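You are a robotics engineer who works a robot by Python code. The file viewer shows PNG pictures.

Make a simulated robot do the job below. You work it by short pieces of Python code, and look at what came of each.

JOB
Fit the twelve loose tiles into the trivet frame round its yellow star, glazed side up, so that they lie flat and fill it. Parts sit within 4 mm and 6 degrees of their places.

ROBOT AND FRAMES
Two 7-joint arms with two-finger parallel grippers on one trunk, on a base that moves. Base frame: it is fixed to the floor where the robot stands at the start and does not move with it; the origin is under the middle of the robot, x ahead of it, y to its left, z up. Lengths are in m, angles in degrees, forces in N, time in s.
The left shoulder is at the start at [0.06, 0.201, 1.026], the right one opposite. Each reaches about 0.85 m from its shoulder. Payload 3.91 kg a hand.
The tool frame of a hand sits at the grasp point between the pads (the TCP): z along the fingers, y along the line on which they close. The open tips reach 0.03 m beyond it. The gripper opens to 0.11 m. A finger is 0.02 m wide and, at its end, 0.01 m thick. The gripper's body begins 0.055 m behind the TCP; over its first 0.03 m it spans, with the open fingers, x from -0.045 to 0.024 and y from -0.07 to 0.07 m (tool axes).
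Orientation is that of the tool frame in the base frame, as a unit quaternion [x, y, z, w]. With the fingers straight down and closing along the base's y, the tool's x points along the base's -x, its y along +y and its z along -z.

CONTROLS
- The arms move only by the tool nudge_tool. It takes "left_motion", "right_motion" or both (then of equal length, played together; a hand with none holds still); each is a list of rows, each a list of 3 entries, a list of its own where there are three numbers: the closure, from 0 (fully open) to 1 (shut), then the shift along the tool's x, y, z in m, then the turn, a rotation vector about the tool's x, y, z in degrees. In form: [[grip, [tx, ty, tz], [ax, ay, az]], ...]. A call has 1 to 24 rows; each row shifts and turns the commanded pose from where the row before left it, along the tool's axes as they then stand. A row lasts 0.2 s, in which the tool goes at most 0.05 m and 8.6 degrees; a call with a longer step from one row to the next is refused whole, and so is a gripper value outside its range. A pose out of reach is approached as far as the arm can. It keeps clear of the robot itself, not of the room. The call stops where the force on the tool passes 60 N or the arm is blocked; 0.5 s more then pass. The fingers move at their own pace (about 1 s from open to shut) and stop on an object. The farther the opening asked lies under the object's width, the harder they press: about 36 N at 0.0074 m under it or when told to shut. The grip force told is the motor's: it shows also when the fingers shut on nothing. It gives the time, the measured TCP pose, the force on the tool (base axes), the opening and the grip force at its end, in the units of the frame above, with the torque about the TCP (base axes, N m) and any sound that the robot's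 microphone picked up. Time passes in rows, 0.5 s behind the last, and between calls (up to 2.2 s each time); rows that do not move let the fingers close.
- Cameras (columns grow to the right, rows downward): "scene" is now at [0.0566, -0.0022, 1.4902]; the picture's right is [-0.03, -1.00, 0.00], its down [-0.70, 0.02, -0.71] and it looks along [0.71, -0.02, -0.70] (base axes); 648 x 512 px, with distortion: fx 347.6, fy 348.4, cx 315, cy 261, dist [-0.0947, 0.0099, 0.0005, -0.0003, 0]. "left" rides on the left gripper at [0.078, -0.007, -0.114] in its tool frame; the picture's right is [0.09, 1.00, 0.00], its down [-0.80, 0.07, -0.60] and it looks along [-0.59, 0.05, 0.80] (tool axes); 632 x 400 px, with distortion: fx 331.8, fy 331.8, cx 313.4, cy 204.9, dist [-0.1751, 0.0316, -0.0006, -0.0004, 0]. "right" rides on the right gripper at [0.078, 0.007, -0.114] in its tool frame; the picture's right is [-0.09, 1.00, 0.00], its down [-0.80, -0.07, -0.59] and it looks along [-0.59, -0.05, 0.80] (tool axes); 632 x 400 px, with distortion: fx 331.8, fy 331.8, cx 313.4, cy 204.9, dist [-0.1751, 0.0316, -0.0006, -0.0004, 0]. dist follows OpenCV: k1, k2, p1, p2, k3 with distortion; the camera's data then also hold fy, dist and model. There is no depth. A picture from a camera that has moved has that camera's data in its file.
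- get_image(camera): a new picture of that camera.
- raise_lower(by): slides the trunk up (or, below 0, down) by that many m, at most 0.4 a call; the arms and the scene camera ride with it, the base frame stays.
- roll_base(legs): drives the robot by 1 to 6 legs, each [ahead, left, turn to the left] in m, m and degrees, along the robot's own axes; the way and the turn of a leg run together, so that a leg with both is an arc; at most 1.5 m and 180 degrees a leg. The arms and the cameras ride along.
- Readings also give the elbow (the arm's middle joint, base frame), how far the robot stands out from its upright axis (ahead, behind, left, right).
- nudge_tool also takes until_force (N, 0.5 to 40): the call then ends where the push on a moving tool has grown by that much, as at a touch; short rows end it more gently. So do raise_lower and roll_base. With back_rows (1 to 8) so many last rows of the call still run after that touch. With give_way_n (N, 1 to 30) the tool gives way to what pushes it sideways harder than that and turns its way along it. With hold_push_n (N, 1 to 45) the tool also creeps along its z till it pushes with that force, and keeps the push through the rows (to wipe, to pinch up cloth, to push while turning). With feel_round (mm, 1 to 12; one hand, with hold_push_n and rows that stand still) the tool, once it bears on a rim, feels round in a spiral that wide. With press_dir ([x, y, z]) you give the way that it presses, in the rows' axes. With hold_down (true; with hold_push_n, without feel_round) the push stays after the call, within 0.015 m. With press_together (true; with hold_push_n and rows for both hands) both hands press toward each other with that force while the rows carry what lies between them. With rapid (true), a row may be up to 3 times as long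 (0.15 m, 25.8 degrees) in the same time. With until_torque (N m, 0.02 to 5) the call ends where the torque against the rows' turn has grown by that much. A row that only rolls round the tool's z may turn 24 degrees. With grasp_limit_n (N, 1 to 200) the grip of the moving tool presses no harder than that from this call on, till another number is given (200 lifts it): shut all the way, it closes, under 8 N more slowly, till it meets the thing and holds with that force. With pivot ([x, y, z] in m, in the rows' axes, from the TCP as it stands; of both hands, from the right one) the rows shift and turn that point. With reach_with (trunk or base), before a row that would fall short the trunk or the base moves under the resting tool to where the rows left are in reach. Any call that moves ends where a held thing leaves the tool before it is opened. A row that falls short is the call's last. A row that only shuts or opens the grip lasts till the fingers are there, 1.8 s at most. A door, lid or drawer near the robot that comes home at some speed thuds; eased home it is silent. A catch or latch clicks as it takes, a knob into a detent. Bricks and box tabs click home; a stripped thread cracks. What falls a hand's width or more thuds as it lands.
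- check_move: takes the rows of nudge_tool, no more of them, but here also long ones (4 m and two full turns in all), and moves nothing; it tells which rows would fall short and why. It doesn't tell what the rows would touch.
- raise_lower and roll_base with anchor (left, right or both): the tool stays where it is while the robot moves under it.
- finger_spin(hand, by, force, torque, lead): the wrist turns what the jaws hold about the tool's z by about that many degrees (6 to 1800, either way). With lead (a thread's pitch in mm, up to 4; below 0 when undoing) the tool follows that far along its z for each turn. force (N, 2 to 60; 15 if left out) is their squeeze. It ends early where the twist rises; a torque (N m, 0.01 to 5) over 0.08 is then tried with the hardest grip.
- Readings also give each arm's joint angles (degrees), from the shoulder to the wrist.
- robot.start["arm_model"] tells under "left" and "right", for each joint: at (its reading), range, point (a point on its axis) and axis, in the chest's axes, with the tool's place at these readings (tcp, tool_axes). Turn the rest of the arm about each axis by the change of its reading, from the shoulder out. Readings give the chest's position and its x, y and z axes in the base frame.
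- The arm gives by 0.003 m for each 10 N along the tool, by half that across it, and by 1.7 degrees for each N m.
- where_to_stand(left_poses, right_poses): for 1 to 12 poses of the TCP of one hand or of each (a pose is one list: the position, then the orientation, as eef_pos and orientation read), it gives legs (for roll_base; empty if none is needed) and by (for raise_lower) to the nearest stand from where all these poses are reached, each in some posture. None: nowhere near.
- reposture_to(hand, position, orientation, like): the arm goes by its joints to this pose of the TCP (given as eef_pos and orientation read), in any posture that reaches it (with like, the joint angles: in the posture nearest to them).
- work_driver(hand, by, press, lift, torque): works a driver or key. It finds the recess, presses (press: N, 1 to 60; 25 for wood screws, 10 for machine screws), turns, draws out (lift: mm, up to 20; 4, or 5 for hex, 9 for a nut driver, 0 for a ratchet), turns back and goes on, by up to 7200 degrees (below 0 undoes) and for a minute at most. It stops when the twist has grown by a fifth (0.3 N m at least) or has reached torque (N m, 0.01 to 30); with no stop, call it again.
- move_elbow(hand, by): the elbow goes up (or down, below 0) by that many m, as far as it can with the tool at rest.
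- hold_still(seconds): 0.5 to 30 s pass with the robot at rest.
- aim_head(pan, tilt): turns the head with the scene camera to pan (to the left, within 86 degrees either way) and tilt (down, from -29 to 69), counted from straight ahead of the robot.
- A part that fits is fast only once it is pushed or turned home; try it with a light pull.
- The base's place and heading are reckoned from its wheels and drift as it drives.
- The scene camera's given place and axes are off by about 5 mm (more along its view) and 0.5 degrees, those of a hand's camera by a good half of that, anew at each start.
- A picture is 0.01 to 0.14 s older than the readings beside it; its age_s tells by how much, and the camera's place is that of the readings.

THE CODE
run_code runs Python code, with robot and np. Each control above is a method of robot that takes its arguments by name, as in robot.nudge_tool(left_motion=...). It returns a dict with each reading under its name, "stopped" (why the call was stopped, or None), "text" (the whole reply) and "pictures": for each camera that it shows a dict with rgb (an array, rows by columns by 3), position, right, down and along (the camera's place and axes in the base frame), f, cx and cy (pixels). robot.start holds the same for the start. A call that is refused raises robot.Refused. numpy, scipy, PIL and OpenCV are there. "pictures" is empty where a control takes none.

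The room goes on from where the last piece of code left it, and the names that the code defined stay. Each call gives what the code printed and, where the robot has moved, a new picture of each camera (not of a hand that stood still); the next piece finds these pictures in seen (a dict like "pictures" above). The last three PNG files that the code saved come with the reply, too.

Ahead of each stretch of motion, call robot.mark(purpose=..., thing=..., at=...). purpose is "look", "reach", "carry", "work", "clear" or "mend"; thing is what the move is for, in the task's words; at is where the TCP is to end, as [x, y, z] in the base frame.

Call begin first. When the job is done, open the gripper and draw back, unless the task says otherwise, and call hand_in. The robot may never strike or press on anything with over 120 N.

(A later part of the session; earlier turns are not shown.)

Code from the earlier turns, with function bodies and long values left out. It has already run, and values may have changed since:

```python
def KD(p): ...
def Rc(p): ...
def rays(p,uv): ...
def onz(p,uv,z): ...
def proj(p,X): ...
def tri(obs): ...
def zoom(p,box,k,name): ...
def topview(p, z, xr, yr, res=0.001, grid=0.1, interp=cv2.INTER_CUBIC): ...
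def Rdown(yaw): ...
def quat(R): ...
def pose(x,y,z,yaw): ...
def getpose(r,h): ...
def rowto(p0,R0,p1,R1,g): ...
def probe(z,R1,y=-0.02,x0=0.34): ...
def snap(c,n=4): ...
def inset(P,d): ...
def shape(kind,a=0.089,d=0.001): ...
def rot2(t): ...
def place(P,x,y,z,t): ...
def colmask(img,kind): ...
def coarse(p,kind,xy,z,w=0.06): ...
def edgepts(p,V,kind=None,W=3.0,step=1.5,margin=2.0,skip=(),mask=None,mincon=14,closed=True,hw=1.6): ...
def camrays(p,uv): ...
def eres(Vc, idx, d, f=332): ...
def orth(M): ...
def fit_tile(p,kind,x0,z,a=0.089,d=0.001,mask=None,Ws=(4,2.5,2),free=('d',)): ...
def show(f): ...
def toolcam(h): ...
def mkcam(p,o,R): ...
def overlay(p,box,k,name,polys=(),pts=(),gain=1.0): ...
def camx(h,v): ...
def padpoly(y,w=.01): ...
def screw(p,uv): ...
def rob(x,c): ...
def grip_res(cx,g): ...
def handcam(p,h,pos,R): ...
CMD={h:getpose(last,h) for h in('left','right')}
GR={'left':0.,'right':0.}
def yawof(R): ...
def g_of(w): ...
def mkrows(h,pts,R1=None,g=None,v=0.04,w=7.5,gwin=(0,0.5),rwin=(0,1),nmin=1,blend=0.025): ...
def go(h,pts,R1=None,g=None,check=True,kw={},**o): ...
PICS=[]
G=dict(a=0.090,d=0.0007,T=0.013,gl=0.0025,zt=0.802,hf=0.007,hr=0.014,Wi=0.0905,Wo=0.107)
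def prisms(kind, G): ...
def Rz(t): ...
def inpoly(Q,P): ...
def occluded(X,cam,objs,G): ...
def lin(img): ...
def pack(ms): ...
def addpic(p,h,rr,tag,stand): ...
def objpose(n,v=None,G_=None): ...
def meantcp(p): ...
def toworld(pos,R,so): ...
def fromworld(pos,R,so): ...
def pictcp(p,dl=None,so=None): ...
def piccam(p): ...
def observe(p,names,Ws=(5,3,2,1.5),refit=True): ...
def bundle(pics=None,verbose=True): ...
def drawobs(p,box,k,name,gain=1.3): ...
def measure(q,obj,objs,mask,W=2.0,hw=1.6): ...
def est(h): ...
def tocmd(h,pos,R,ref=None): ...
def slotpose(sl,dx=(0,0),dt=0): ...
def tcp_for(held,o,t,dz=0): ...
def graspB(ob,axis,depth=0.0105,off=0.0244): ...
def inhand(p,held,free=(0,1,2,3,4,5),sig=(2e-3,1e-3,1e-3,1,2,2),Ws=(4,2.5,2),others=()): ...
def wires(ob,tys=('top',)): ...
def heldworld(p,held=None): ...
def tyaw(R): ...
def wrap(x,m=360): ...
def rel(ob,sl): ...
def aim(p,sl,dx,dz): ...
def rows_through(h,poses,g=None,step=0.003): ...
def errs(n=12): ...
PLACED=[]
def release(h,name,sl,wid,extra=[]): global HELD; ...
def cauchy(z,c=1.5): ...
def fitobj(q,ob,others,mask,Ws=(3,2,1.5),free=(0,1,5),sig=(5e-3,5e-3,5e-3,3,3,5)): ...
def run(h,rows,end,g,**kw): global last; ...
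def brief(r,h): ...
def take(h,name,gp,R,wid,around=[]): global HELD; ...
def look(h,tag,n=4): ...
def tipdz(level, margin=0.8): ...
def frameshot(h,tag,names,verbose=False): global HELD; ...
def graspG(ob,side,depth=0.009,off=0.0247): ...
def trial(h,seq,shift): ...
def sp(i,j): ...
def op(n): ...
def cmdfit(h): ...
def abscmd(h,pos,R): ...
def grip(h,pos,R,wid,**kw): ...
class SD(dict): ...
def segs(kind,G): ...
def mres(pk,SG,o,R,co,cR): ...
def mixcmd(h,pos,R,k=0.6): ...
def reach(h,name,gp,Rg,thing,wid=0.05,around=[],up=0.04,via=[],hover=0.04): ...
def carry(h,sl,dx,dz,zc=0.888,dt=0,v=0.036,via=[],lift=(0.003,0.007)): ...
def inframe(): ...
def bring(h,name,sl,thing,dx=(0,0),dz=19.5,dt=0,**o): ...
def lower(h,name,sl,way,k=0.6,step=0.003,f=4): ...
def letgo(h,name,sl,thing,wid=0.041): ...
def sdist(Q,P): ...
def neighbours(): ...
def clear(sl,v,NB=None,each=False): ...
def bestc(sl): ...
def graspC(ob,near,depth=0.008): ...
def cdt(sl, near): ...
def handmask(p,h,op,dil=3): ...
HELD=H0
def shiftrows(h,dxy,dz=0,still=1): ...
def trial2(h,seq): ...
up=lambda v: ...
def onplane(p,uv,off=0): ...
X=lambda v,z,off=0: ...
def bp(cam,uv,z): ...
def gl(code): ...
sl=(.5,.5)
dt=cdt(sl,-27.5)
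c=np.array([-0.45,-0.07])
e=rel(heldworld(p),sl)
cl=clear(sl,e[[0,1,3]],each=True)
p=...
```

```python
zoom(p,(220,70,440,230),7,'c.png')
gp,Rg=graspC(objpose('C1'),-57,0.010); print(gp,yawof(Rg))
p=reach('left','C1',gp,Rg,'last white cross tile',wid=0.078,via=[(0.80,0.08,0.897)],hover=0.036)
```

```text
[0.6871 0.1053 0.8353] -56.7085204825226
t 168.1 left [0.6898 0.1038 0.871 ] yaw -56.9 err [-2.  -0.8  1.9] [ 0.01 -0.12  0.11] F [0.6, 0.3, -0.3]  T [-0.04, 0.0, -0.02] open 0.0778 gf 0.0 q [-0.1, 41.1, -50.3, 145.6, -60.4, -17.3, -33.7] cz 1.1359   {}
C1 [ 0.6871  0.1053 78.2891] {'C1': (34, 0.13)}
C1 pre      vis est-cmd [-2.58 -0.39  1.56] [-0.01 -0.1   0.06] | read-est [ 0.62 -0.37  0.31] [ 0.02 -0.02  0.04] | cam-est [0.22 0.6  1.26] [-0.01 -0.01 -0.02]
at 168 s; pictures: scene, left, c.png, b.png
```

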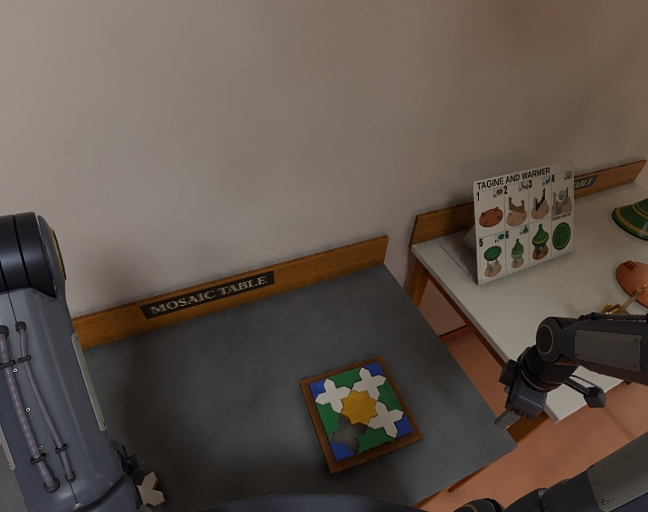

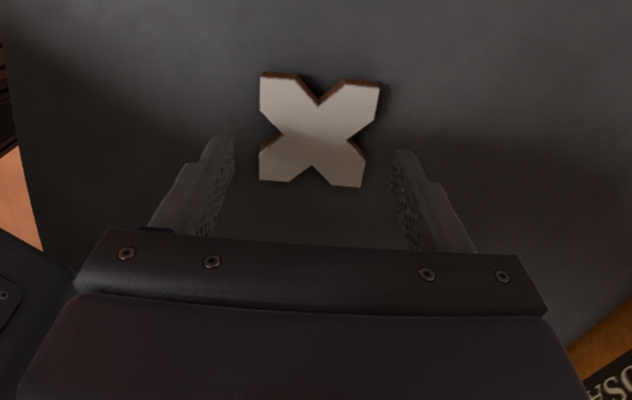

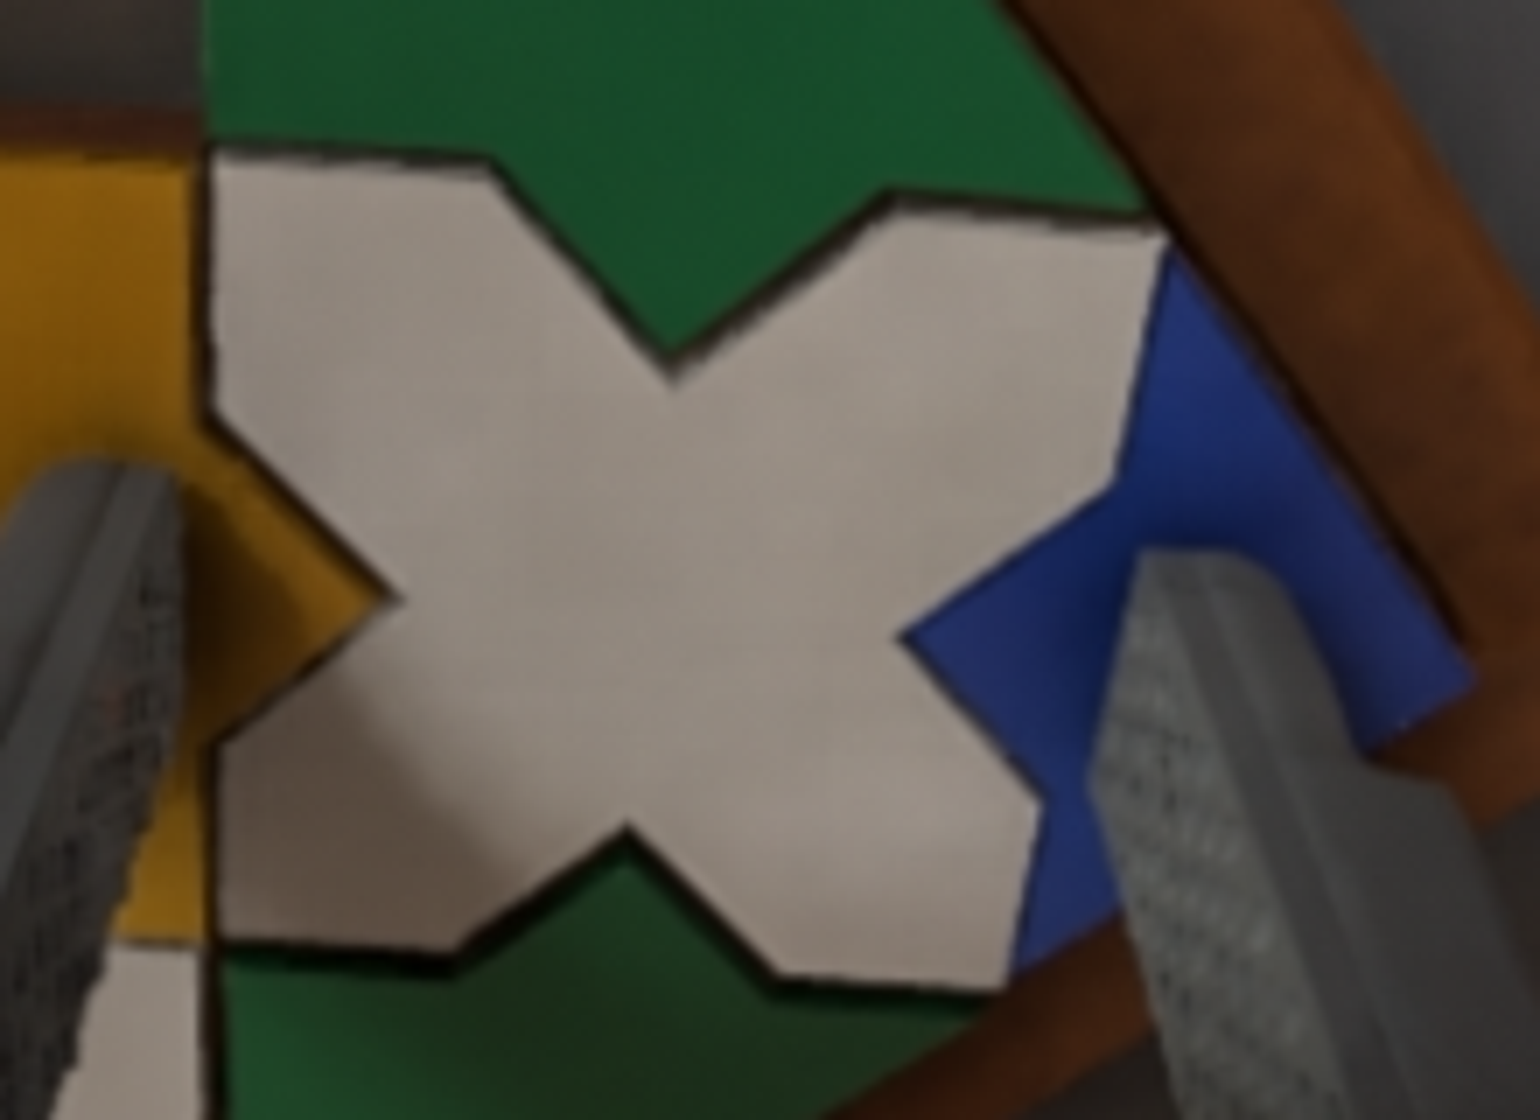

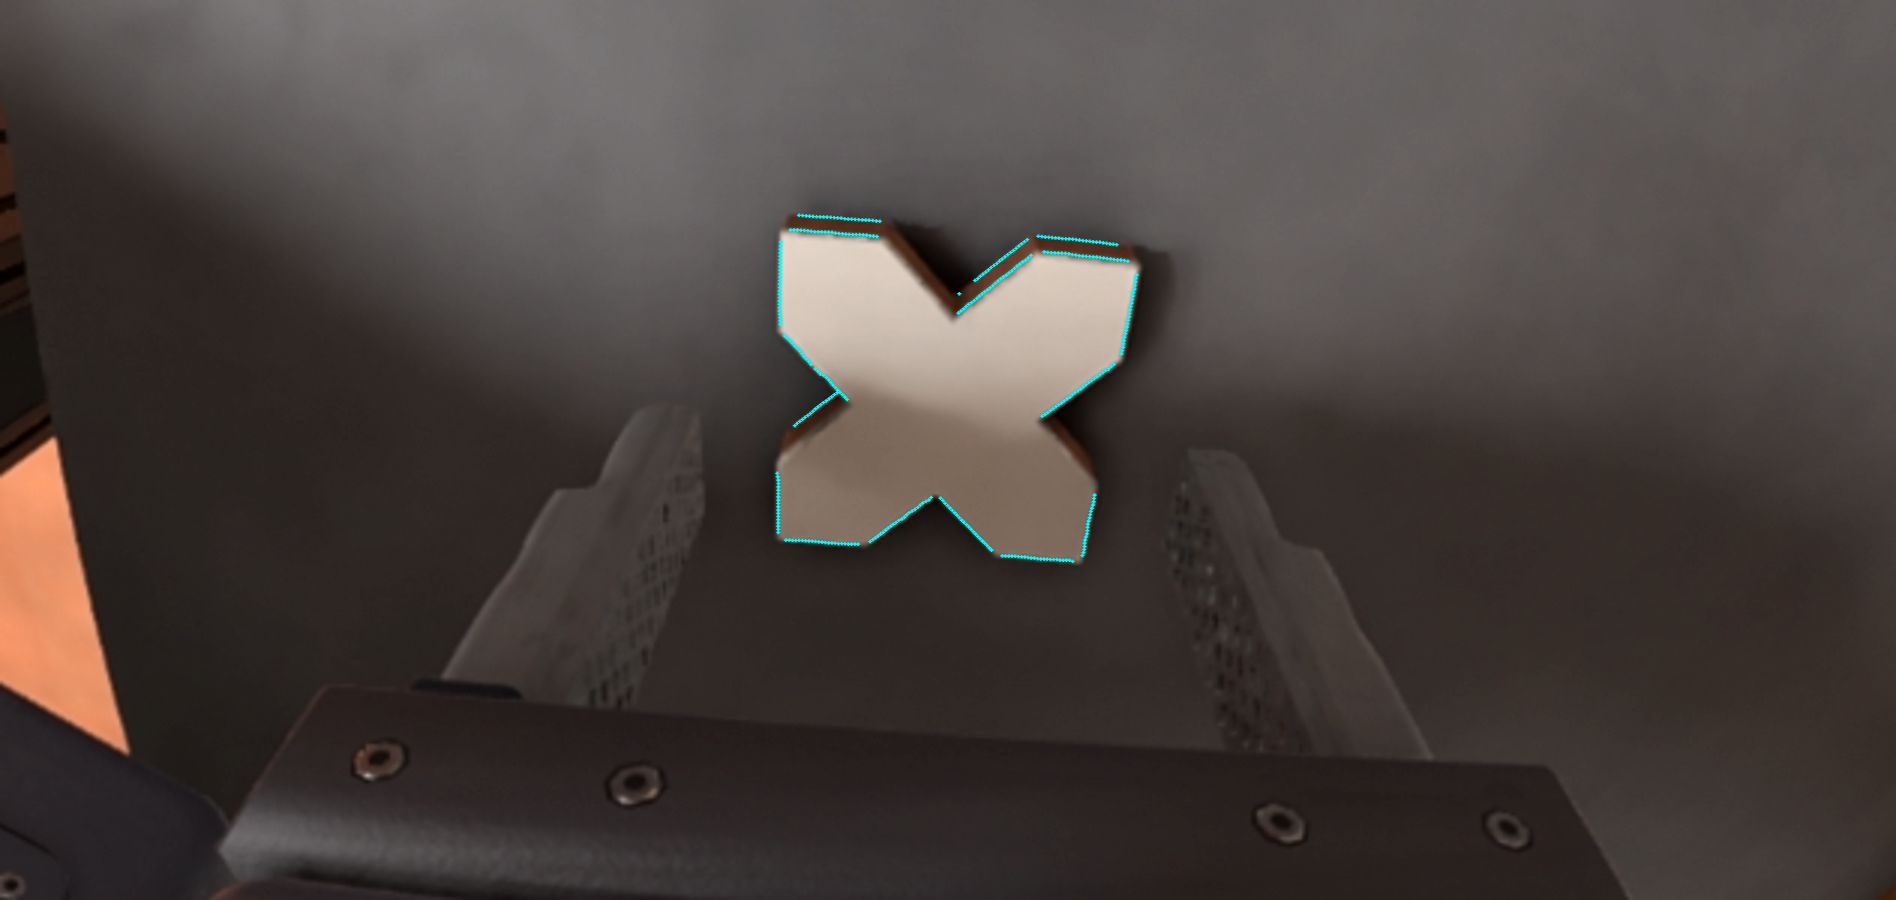

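```python
gp,Rg=graspC(objpose('C1'),-57,0.010)
t=robot.check_move(left_motion=[[GR['left'],[0,0,0.02],[0,0,0]],[GR['left'],[0,0,0.018],[0,0,0]]])['text']; print(t)
assert 'every row' in t
p=take('left','C1',gp,Rg,0.0508,[]); H0=HELD
sl=(-.5,.5); c,cl=bestc(sl); print(c,cl,clear(sl,(*c,0),each=True), cdt(sl,-27.5), yawof(tcp_for(HELD,*slotpose(sl,dt=cdt(sl,-27.5)))[1]))
```

```text
every row is in reach
t 170.5 left [0.6891 0.1049 0.837 ] yaw -57.0 err [-3.2 -0.1  3.4] [0.15 0.05 0.01] F [-0.3, 0.1, -0.5] [0.14, 0.1, -0.02] T [0.02, 0.02, 0.01] open 0.055 gf 17.4 q [2.1, 53.4, -49.4, 142.9, -52.4, -26.6, -37.5] cz 1.1359   {}
pred [-0.5158  0.5765 21.3822]
in hand [-0.31  0.01 21.13] up [ 0.13 -0.24] yaw 44.89 rms 0.38 n 36 sd [0.0001 0.     0.0001 0.1631 0.1306 0.0739]
C1 pre      vis est-cmd [-2.58 -0.39  1.56] [-0.01 -0.1   0.06] | read-est [ 0.62 -0.37  0.31] [ 0.02 -0.02  0.04] | cam-est [0.22 0.6  1.26] [-0.01 -0.01 -0.02]
C1 held         est-cmd [-3.   -0.02  3.11] [0.1  0.13 0.03] | read-est [-0.2  -0.04  0.27] [ 0.04 -0.08 -0.02] | cam-est [ 0.2   0.04 -0.27] [-0.04  0.08  0.02]
[-0.43  0.59] 0.73 {'S': 1.99, 'G4@': 0.74, 'C2@': 2.22, 'B3@': 1.17, 'G1@': 0.81, 'C4@': 2.26, 'rim': 0.84} 90 -27.608752764131154
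at 171 s; pictures: scene, left, a.png
```

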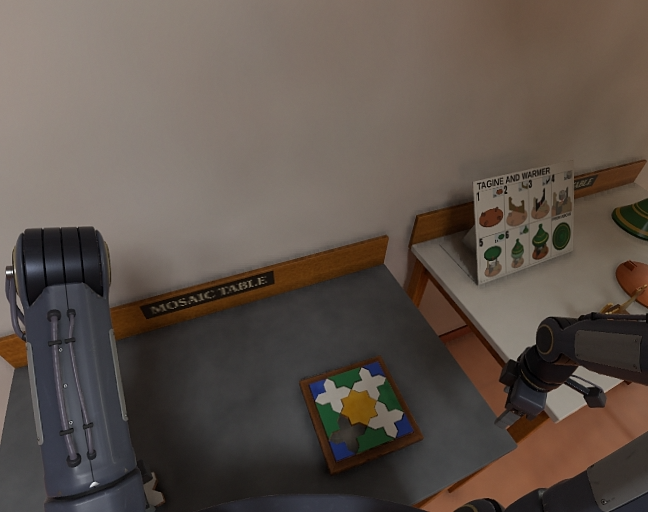

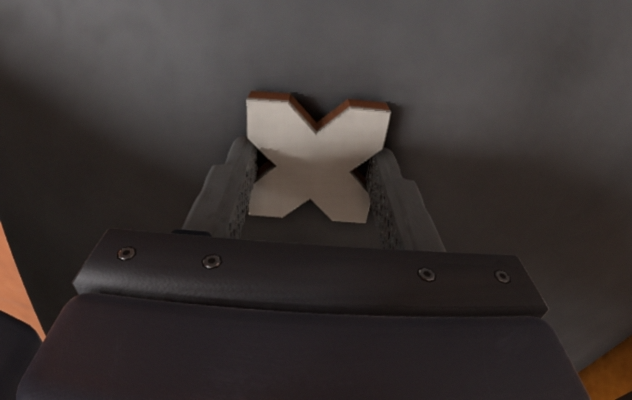

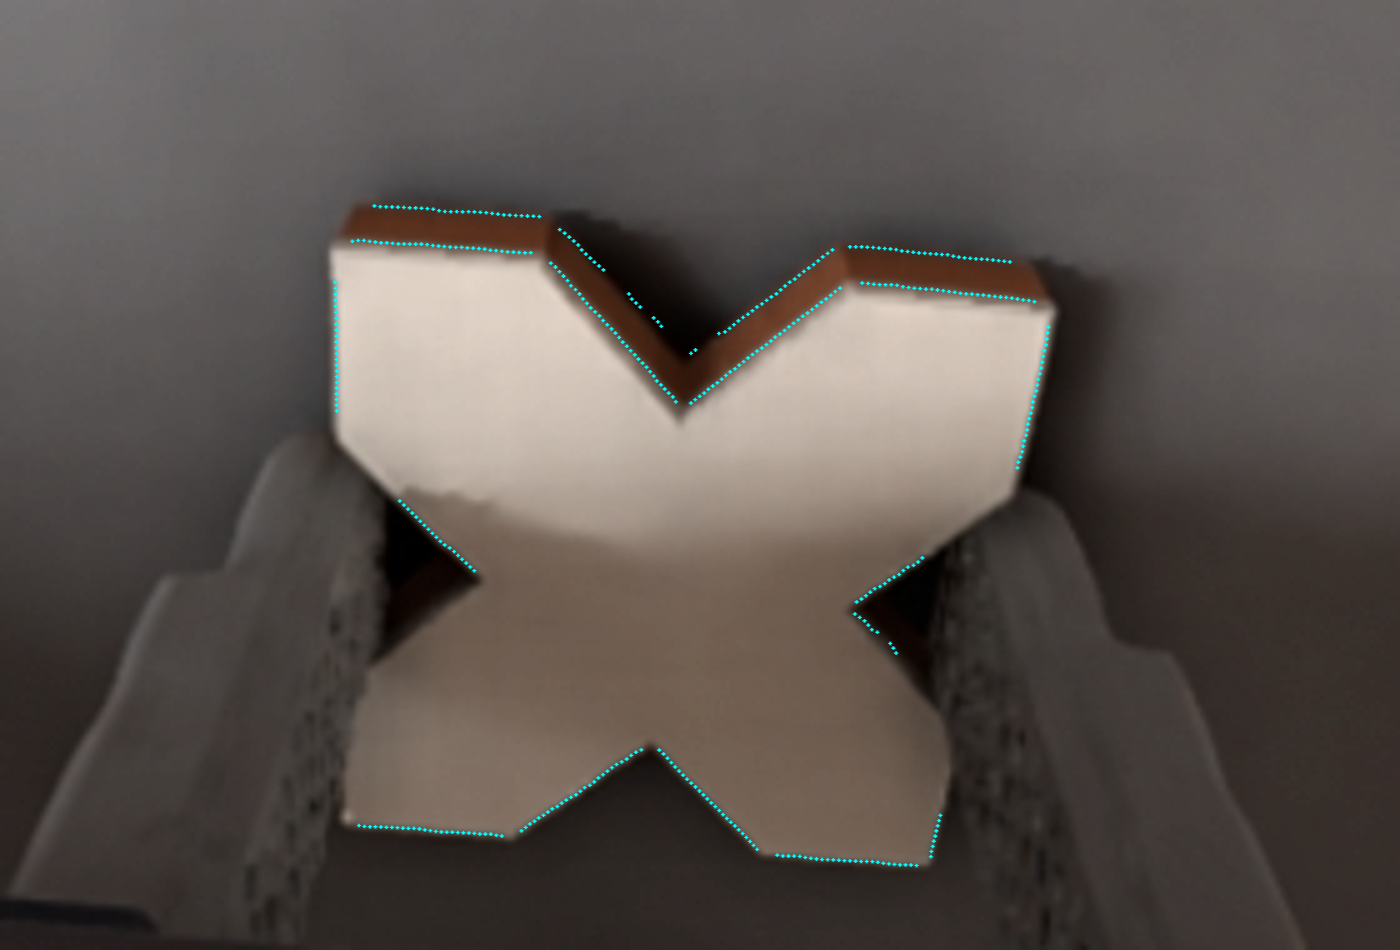

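```python
for q_ in [k for k in PICS if k.get('tag','') in ('C2 held','C3 held','C4 held','C1 held')]:
    print(q_['tag']); inhand(q_,q_['held'],sig=(2e-3,2e-3,3e-3,.2,.3,2),Ws=(3,2))
Hf=inhand(p,HELD,sig=(2e-3,2e-3,3e-3,.2,.3,2),Ws=(3,2))
if Hf[1][2]<0.0213:
    dt=cdt(sl,-27.5)
    tp1,tR1=tcp_for(HELD,*slotpose(sl,dt=dt),dz=0.010)
    robot.mark(purpose='carry',thing='last white cross tile',at=tp1.tolist())
    go('left',[CMD['left'][0]+[0,0,0.008]],v=0.005)
    look('left','C1 up'); p=PICS[-1]; H1=inhand(p,HELD,sig=(2e-3,2e-3,3e-3,.3,.5,2),Ws=(5,3,2)); p['held']=H1
```

```text
C2 held
in hand [-0.41 -0.09 20.32] up [0.13 0.08] yaw -134.90 rms 0.17 n 42 sd [0.0001 0.     0.0001 0.1367 0.1131 0.0633]
C3 held
in hand [-0.04 -0.13 20.29] up [-0.39 -0.38] yaw 134.89 rms 0.21 n 38 sd [0.0001 0.     0.0001 0.1372 0.1218 0.0677]
C4 held
in hand [-0.15 -0.05 20.15] up [ 0.07 -0.12] yaw 134.95 rms 0.19 n 40 sd [0.0001 0.     0.0001 0.137  0.1186 0.0704]
C1 held
in hand [-0.3   0.   21.11] up [ 0.12 -0.29] yaw 44.88 rms 0.38 n 36 sd [0.0001 0.     0.0001 0.1392 0.1242 0.0687]
in hand [-0.3   0.   21.11] up [ 0.12 -0.29] yaw 44.88 rms 0.38 n 36 sd [0.0001 0.     0.0001 0.1392 0.1242 0.0687]
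t 171.4 left [0.6888 0.1042 0.8449] yaw -57.0 err [-3.5 -0.8  3.3] [0.15 0.05 0.01] F [0.2, 0.6, 0.9]  T [0.02, 0.02, -0.04] open 0.055 gf 17.3 q [1.4, 50.8, -49.6, 143.5, -53.9, -24.5, -36.8] cz 1.1359   {}
in hand [-0.23 -0.01 21.03] up [ 0.13 -0.29] yaw 44.85 rms 0.19 n 34 sd [0.0001 0.     0.0001 0.1603 0.131  0.0707]
at 171 s; pictures: scene, left
```

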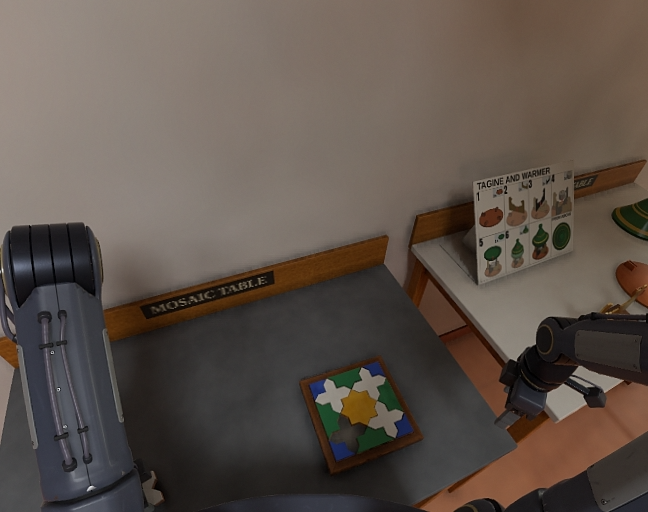

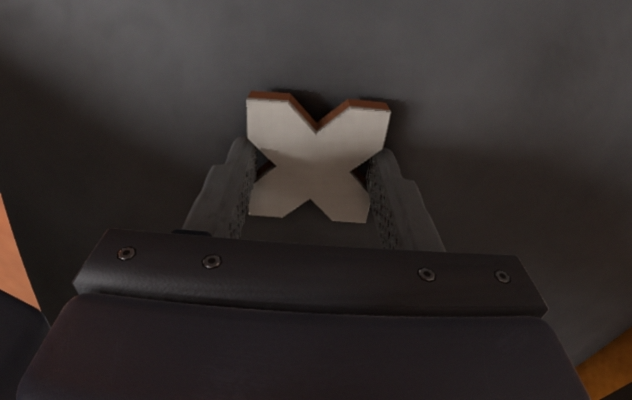

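```python
HELD=H1; H0=H1
p=bring('left','C1',sl,'last white cross tile',dx=c,dz=20.5,dt=dt,v=0.038,via=[(0.81,0.08,0.888)],lift=(0.006,))
print(bestc(sl))
```

```text
t 175.7 left [ 0.803  -0.3102  0.8666] yaw -27.8 err [-1.6 -0.8 -0.6] [-0.03 -0.01  0.16] F [1.5, -0.1, -0.9]  T [-0.03, -0.02, 0.01] open 0.0547 gf 16.9 q [-48.2, 63.7, -4.7, 106.3, -22.7, 26.1, 40.2] cz 1.1349   {}
C1 hover dl [-1.34  0.92  0.72 -0.   -0.04  0.06] {'F': (12, 1.51), 'G4@': (2, 0.44), 'C2@': (6, 0.09), 'B3@': (8, 0.17), 'G1@': (4, 0.67), 'C4@': (2, 0.17)}
in hand [-0.11 -0.08 20.92] up [ 0.11 -0.25] yaw 44.86 rms 0.16 n 40 sd [0.0001 0.     0.0001 0.1358 0.1147 0.0656]
C1 hover    vis est-cmd [-2.3   0.25  0.7 ] [-0.13 -0.09  0.18] | read-est [ 0.67 -1.03 -1.31] [ 0.1   0.08 -0.02] | cam-est [ 2.01 -0.8  -0.14] [-0.09 -0.01 -0.09]
HOVER [-1.45  0.79 19.6   0.09]
(array([-0.43,  0.59]), np.float64(0.74))
at 176 s; pictures: scene, left, a.png
```

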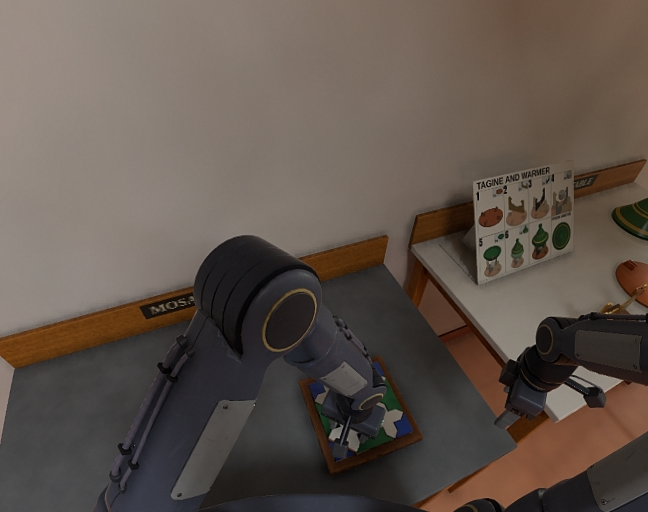

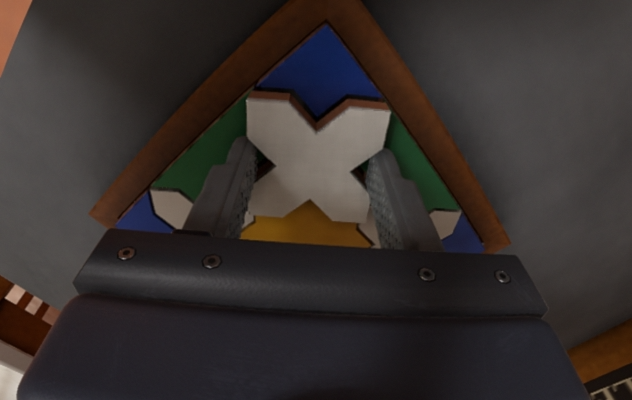

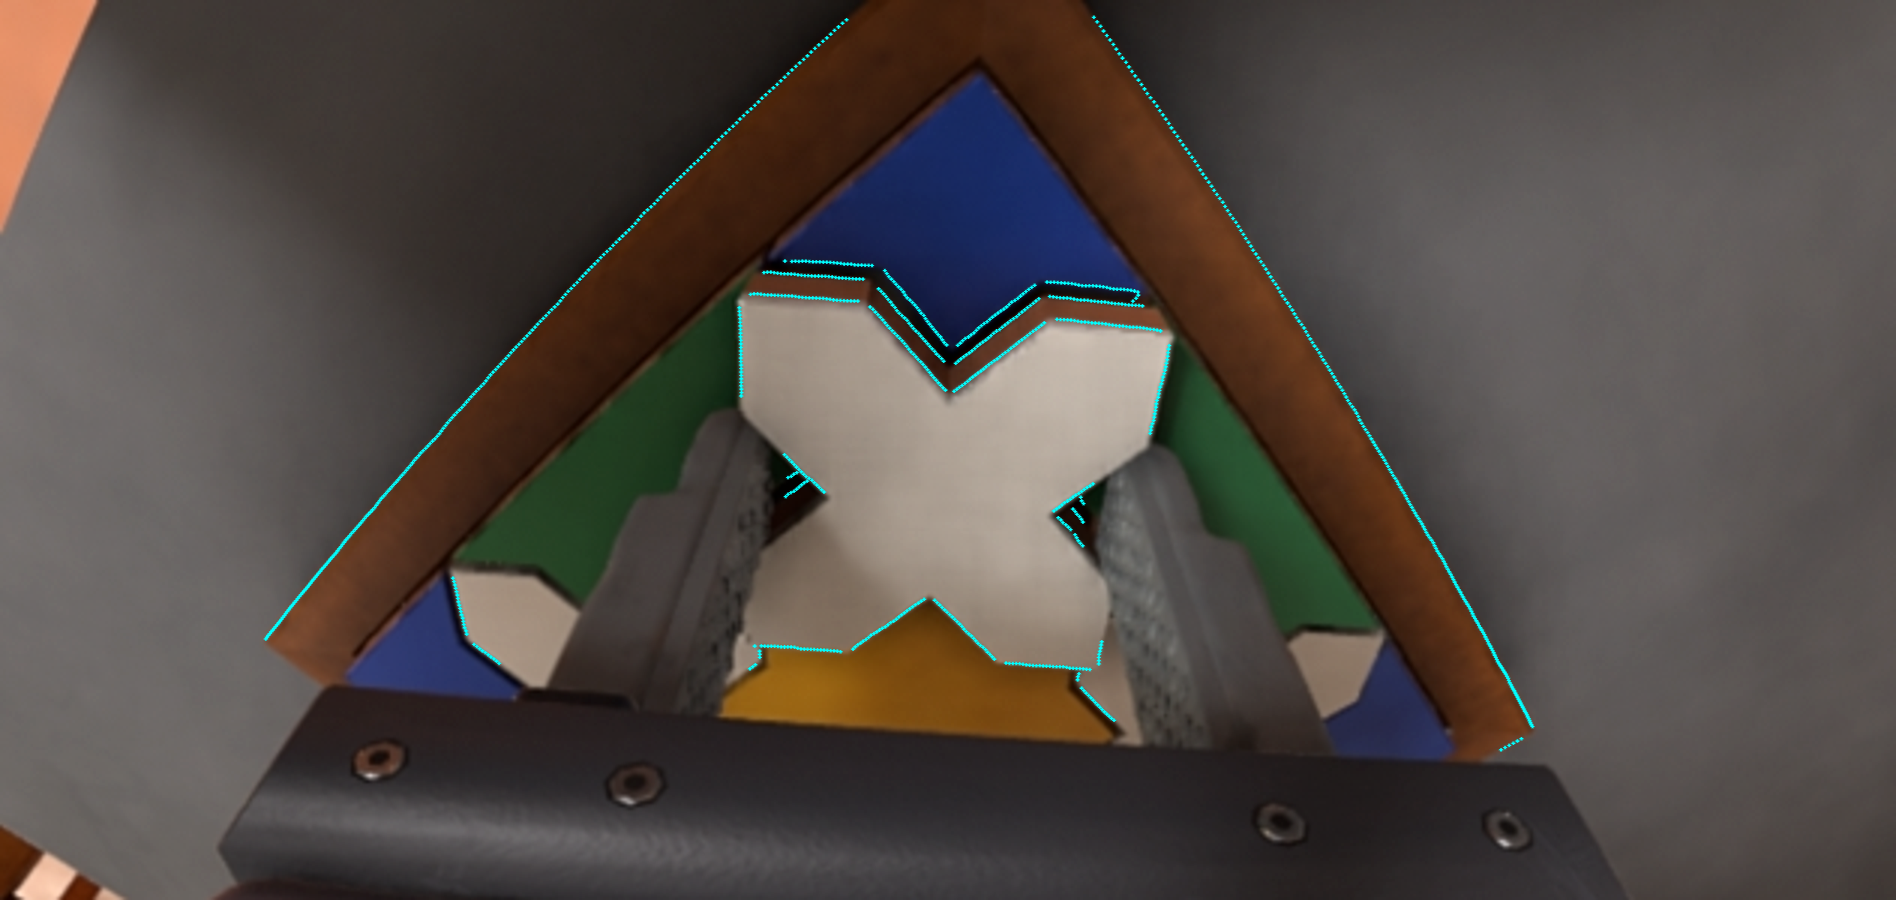

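```python
for n,k in p['obs'].items(): print(n,k['res'].round(2))
print(p['obs']['F'].keys()); print(G)
def toppoly(n):
    k,o,R=objpose(n); return np.c_[shape(k,G['a'],G['d'])[:,:2],np.zeros(len(shape(k,G['a'],G['d'])))]@R.T+o
overlay(piccam(p)|{'rgb':p['rgb']},(80,0,530,270),4,'a.png',[toppoly(n) for n,_ in PLACED],[],1.4)
```

```text
F [ 2.61  2.62  2.61  2.6  -0.03  0.03  0.07  0.08  0.04  0.02 -0.21 -0.19]
G4@ [0.35 0.51]
C2@ [-0.1  -0.12 -0.13 -0.01 -0.06 -0.07]
B3@ [ 0.26  0.01 -0.33  0.16  0.06 -0.03 -0.1  -0.11]
G1@ [ 0.05  0.7  -0.17  1.13]
C4@ [0.23 0.09]
dict_keys(['keys', 'ray', 'sg', 'pts', 'res'])
{'a': np.float64(0.09009804201336312), 'd': np.float64(0.0007804132605681417), 'T': np.float64(0.015620963719346202), 'gl': np.float64(0.0035514325620276082), 'zt': np.float64(0.7997249902736939), 'hf': np.float64(0.012045510839587553), 'hr': np.float64(0.0194591664775091), 'Wi': np.float64(0.0904248542160734), 'Wo': np.float64(0.10807275453256839), 'tp': 0, 'b': np.float64(0.0005236946567855557), 'co': np.float64(0.0020425604290072877), 'ci': np.float64(0.0009636674164364758), 'pt': np.float64(-1.734330035492144e-05), 'pg': np.float64(4.235163809288275e-05), 'pb': np.float64(-0.0008474179961978707)}
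at 176 s; pictures: a.png
```

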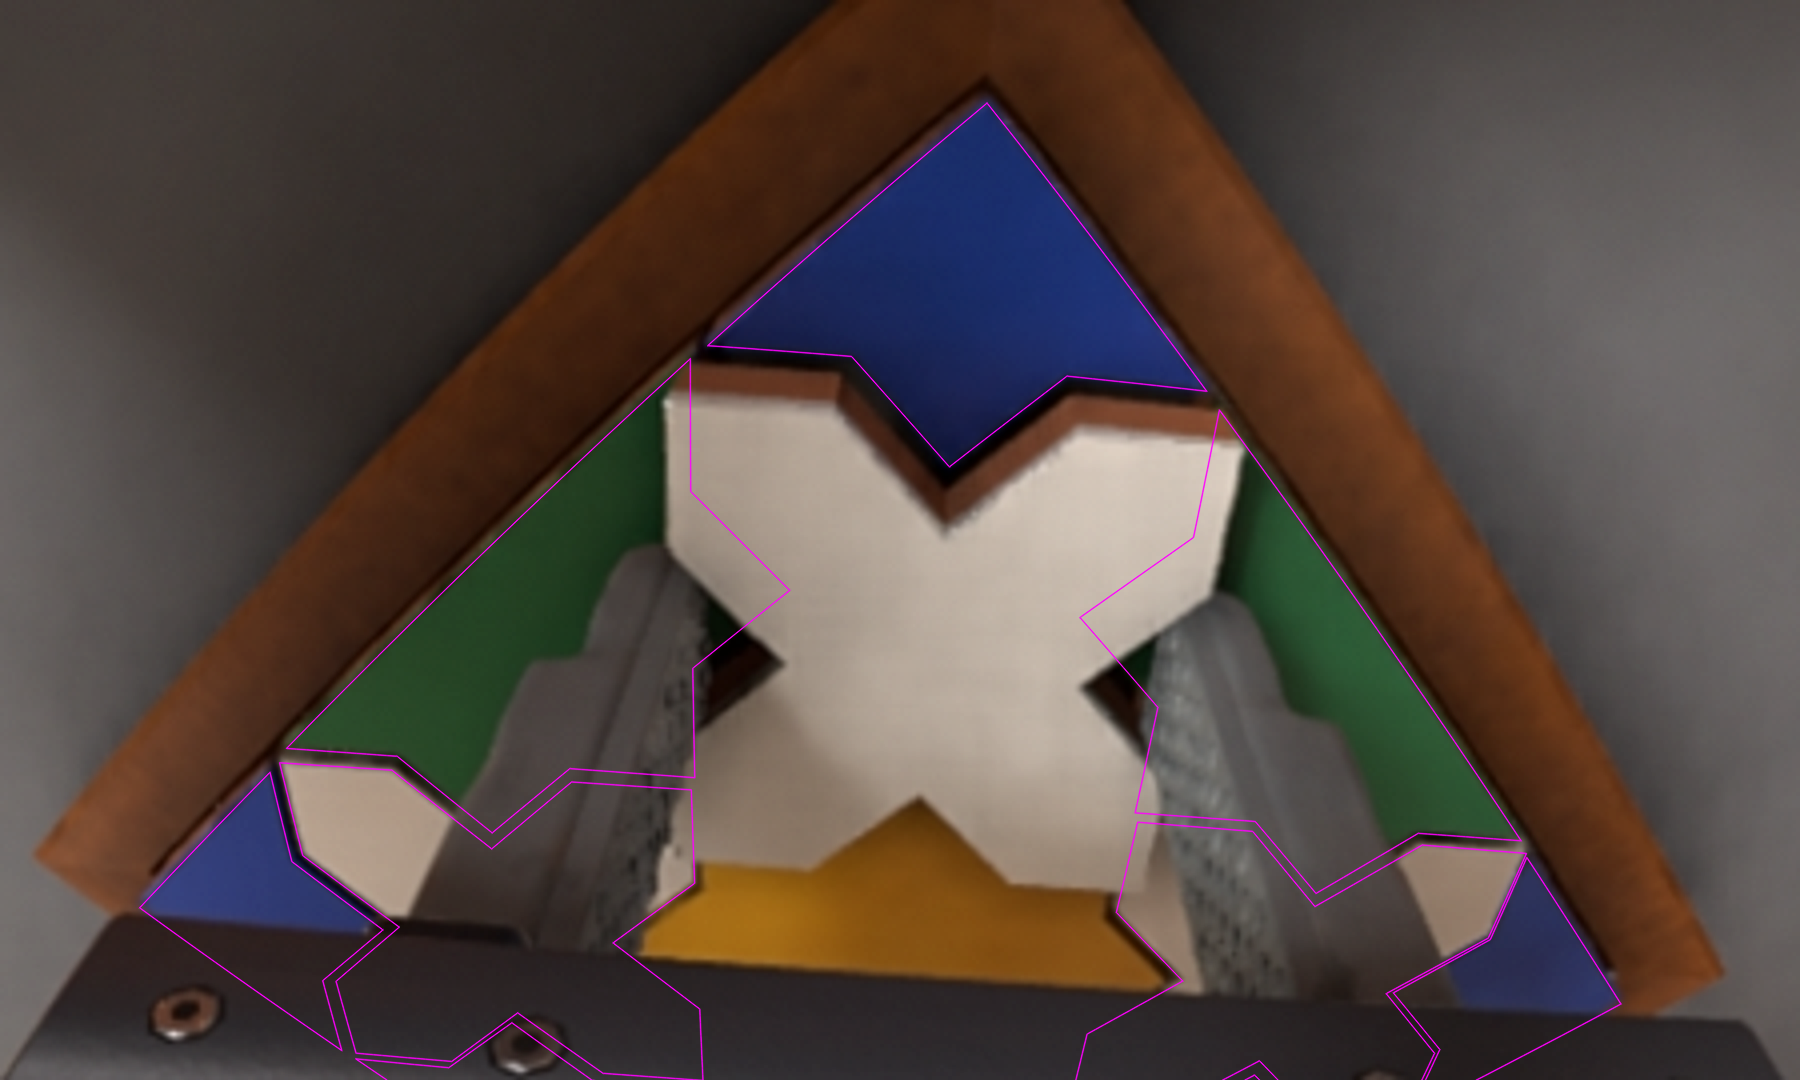

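```python
c=np.array([-0.45,0.62])
p=lower('left','C1',sl,[(c,16.8)],k=0.9,step=0.003,f=3)
e=rel(heldworld(p),sl); print(e, clear(sl,e[[0,1,3]],each=True))
```

```text
t 176.4 left [ 0.8024 -0.3083  0.8653] yaw -27.8 err [-3.1  1.   1. ] [-0.02  0.    0.25] F [0.6, -0.6, 0.0]  T [0.0, 0.01, 0.0] open 0.0547 gf 16.9 q [-48.0, 64.0, -4.8, 106.1, -22.7, 25.9, 40.1] cz 1.1349   {}
C1 low dl [ 0.4  -0.1   0.93  0.   -0.08  0.02] {'F': (10, 1.24), 'C2@': (4, 0.05), 'B3@': (8, 0.16), 'G1@': (2, 0.25), 'C4@': (2, 0.06)}
in hand [-0.13 -0.06 20.95] up [ 0.14 -0.24] yaw 44.86 rms 0.19 n 40 sd [0.0001 0.     0.0001 0.1366 0.1158 0.0669]
C1 low      vis est-cmd [-2.05  0.28  1.51] [-0.06 -0.06  0.22] | read-est [-1.09  0.7  -0.55] [0.05 0.06 0.02] | cam-est [ 0.28 -0.51 -1.3 ] [-0.05  0.11 -0.07]
LOW [-0.26  0.61 17.54  0.05] aim (array([-0.45,  0.62]), 16.8)
[-0.26  0.61 17.54  0.05] {'S': 1.79, 'G4@': 0.75, 'C2@': 2.25, 'B3@': 1.25, 'G1@': 0.68, 'C4@': 2.08, 'rim': 0.82}
at 176 s; pictures: scene, a.png
```

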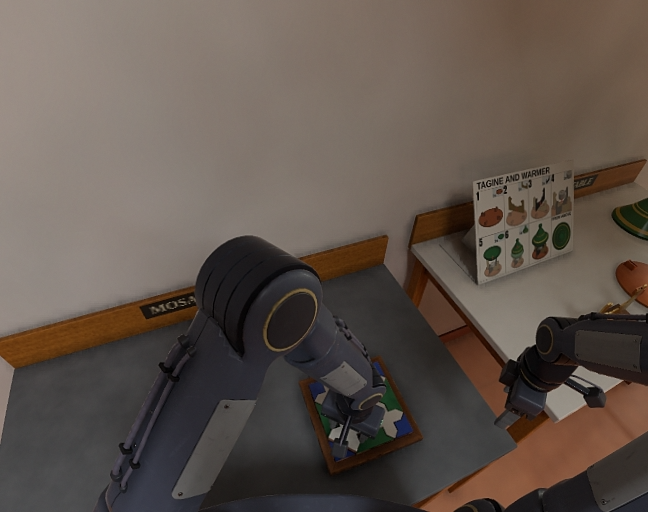

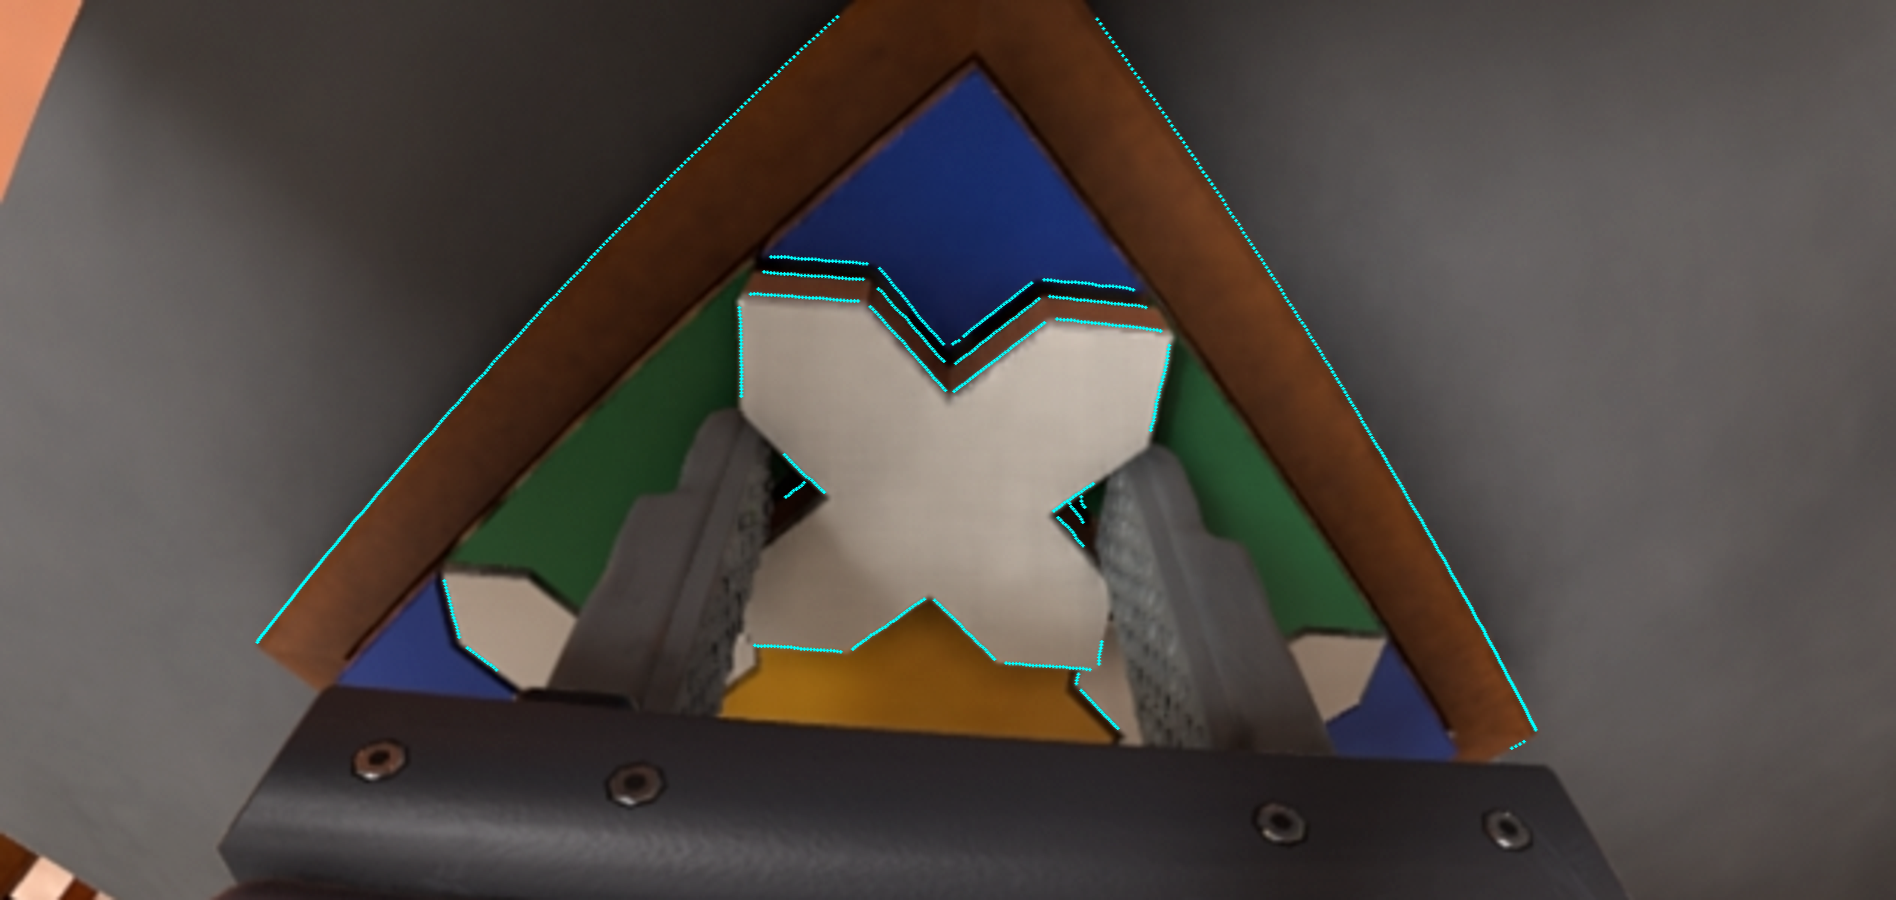

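```python
p=lower('left','C1',sl,[((-0.3,0.5),tipdz(0,0.8))],k=1.0,step=0.002,f=3)
e=rel(heldworld(p),sl); cl=clear(sl,e[[0,1,3]],each=True); print(e,cl)
if not p['touch'] and e[2]<12.0 and cl['rim']>0.35 and min(cl.values())>0.05:
    p=letgo('left','C1',sl,'last white cross tile',0.066)
```

```text
t 177.5 left [ 0.8041 -0.3098  0.8588] yaw -27.8 err [-1.4 -0.4  2.1] [-0.02  0.    0.3 ] F [-0.7, 0.0, -1.2]  T [0.0, 0.02, 0.01] open 0.0547 gf 17.0 q [-48.0, 65.3, -5.1, 105.7, -22.8, 25.0, 40.2] cz 1.1349   {}
C1 low dl [-0.05  0.43 -0.03  0.09 -0.04 -0.  ] {'F': (10, 1.15), 'G4@': (4, 0.43), 'C2@': (4, 0.18), 'B3@': (8, 0.11), 'G1@': (2, 0.07), 'C4@': (2, 0.05)}
in hand [-0.15 -0.06 20.99] up [ 0.18 -0.17] yaw 44.90 rms 0.15 n 28 sd [0.0001 0.     0.0001 0.1397 0.1164 0.0705]
C1 low      vis est-cmd [-1.64 -0.1   1.62] [-0.01 -0.07  0.23] | read-est [ 0.21 -0.29  0.52] [-0.01  0.07  0.06] | cam-est [-0.11 -0.56 -0.45] [-0.17  0.   -0.06]
LOW [ 0.01  0.03  9.92 -0.03] aim ((-0.3, 0.5), np.float64(9.853950231813526))
[ 0.01  0.03  9.92 -0.03] {'S': 1.56, 'G4@': 0.2, 'C2@': 1.71, 'B3@': 1.84, 'G1@': 0.47, 'C4@': 1.97, 'rim': 1.4}
t 178.3 left [ 0.8041 -0.3098  0.8583] yaw -27.8 err [-1.4 -0.4  1.6] [0.01 0.11 0.3 ] F [-0.1, 1.8, 0.2] [-0.25, 0.05, 0.47] T [0.0, -0.01, -0.02] open 0.0657 gf 0.1 q [-47.9, 65.3, -5.0, 105.6, -22.8, 25.0, 40.1] cz 1.1349   {}
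C1 free dl [-0.03  0.44 -0.13  0.03 -0.04  0.03] {'F': (10, 0.81), 'G4@': (4, 0.2), 'C2@': (4, 0.14), 'B3@': (8, 0.13), 'G1@': (2, 0.07), 'C4@': (2, 0.17), 'C1@': (16, 0.51)}
C1 free     vis est-cmd [-1.62 -0.07  1.06] [-0.05  0.03  0.26] | read-est [ 0.18 -0.33  0.58] [0.06 0.08 0.04] | cam-est [-0.12 -0.56 -0.31] [-0.11 -0.01 -0.09]
B1@ [ 0.07 -0.63  0.   -0.48] 
B2@ [ 0.15 -0.6   0.   -0.12] 
G4@ [-0.5   1.37  0.    0.06] seen
G3@ [-0.73 -0.57  0.   -0.2 ] 
G2@ [ 0.49 -0.65  0.   -0.12] 
C2@ [-0.05  0.58  0.    0.49] seen
B3@ [-0.3   0.37  0.   -0.06] seen
B4@ [-1.18 -0.15  0.   -0.02] 
G1@ [-1.12  0.35  0.    0.23] seen
C3@ [-1.1  -0.34  0.   -0.31] 
C4@ [-0.39  0.47  0.   -0.4 ] seen
C1@ [ 0.05 -0.09  0.    0.1 ] seen
free fit [ 0.19 -0.37  0.23  0.37] tilt [ 1.  -0.9] 0.29156995179799433 [0.0003 0.0001 0.0005 0.5559 0.5337 0.2154]
at 178 s; pictures: scene, left, a.png
```

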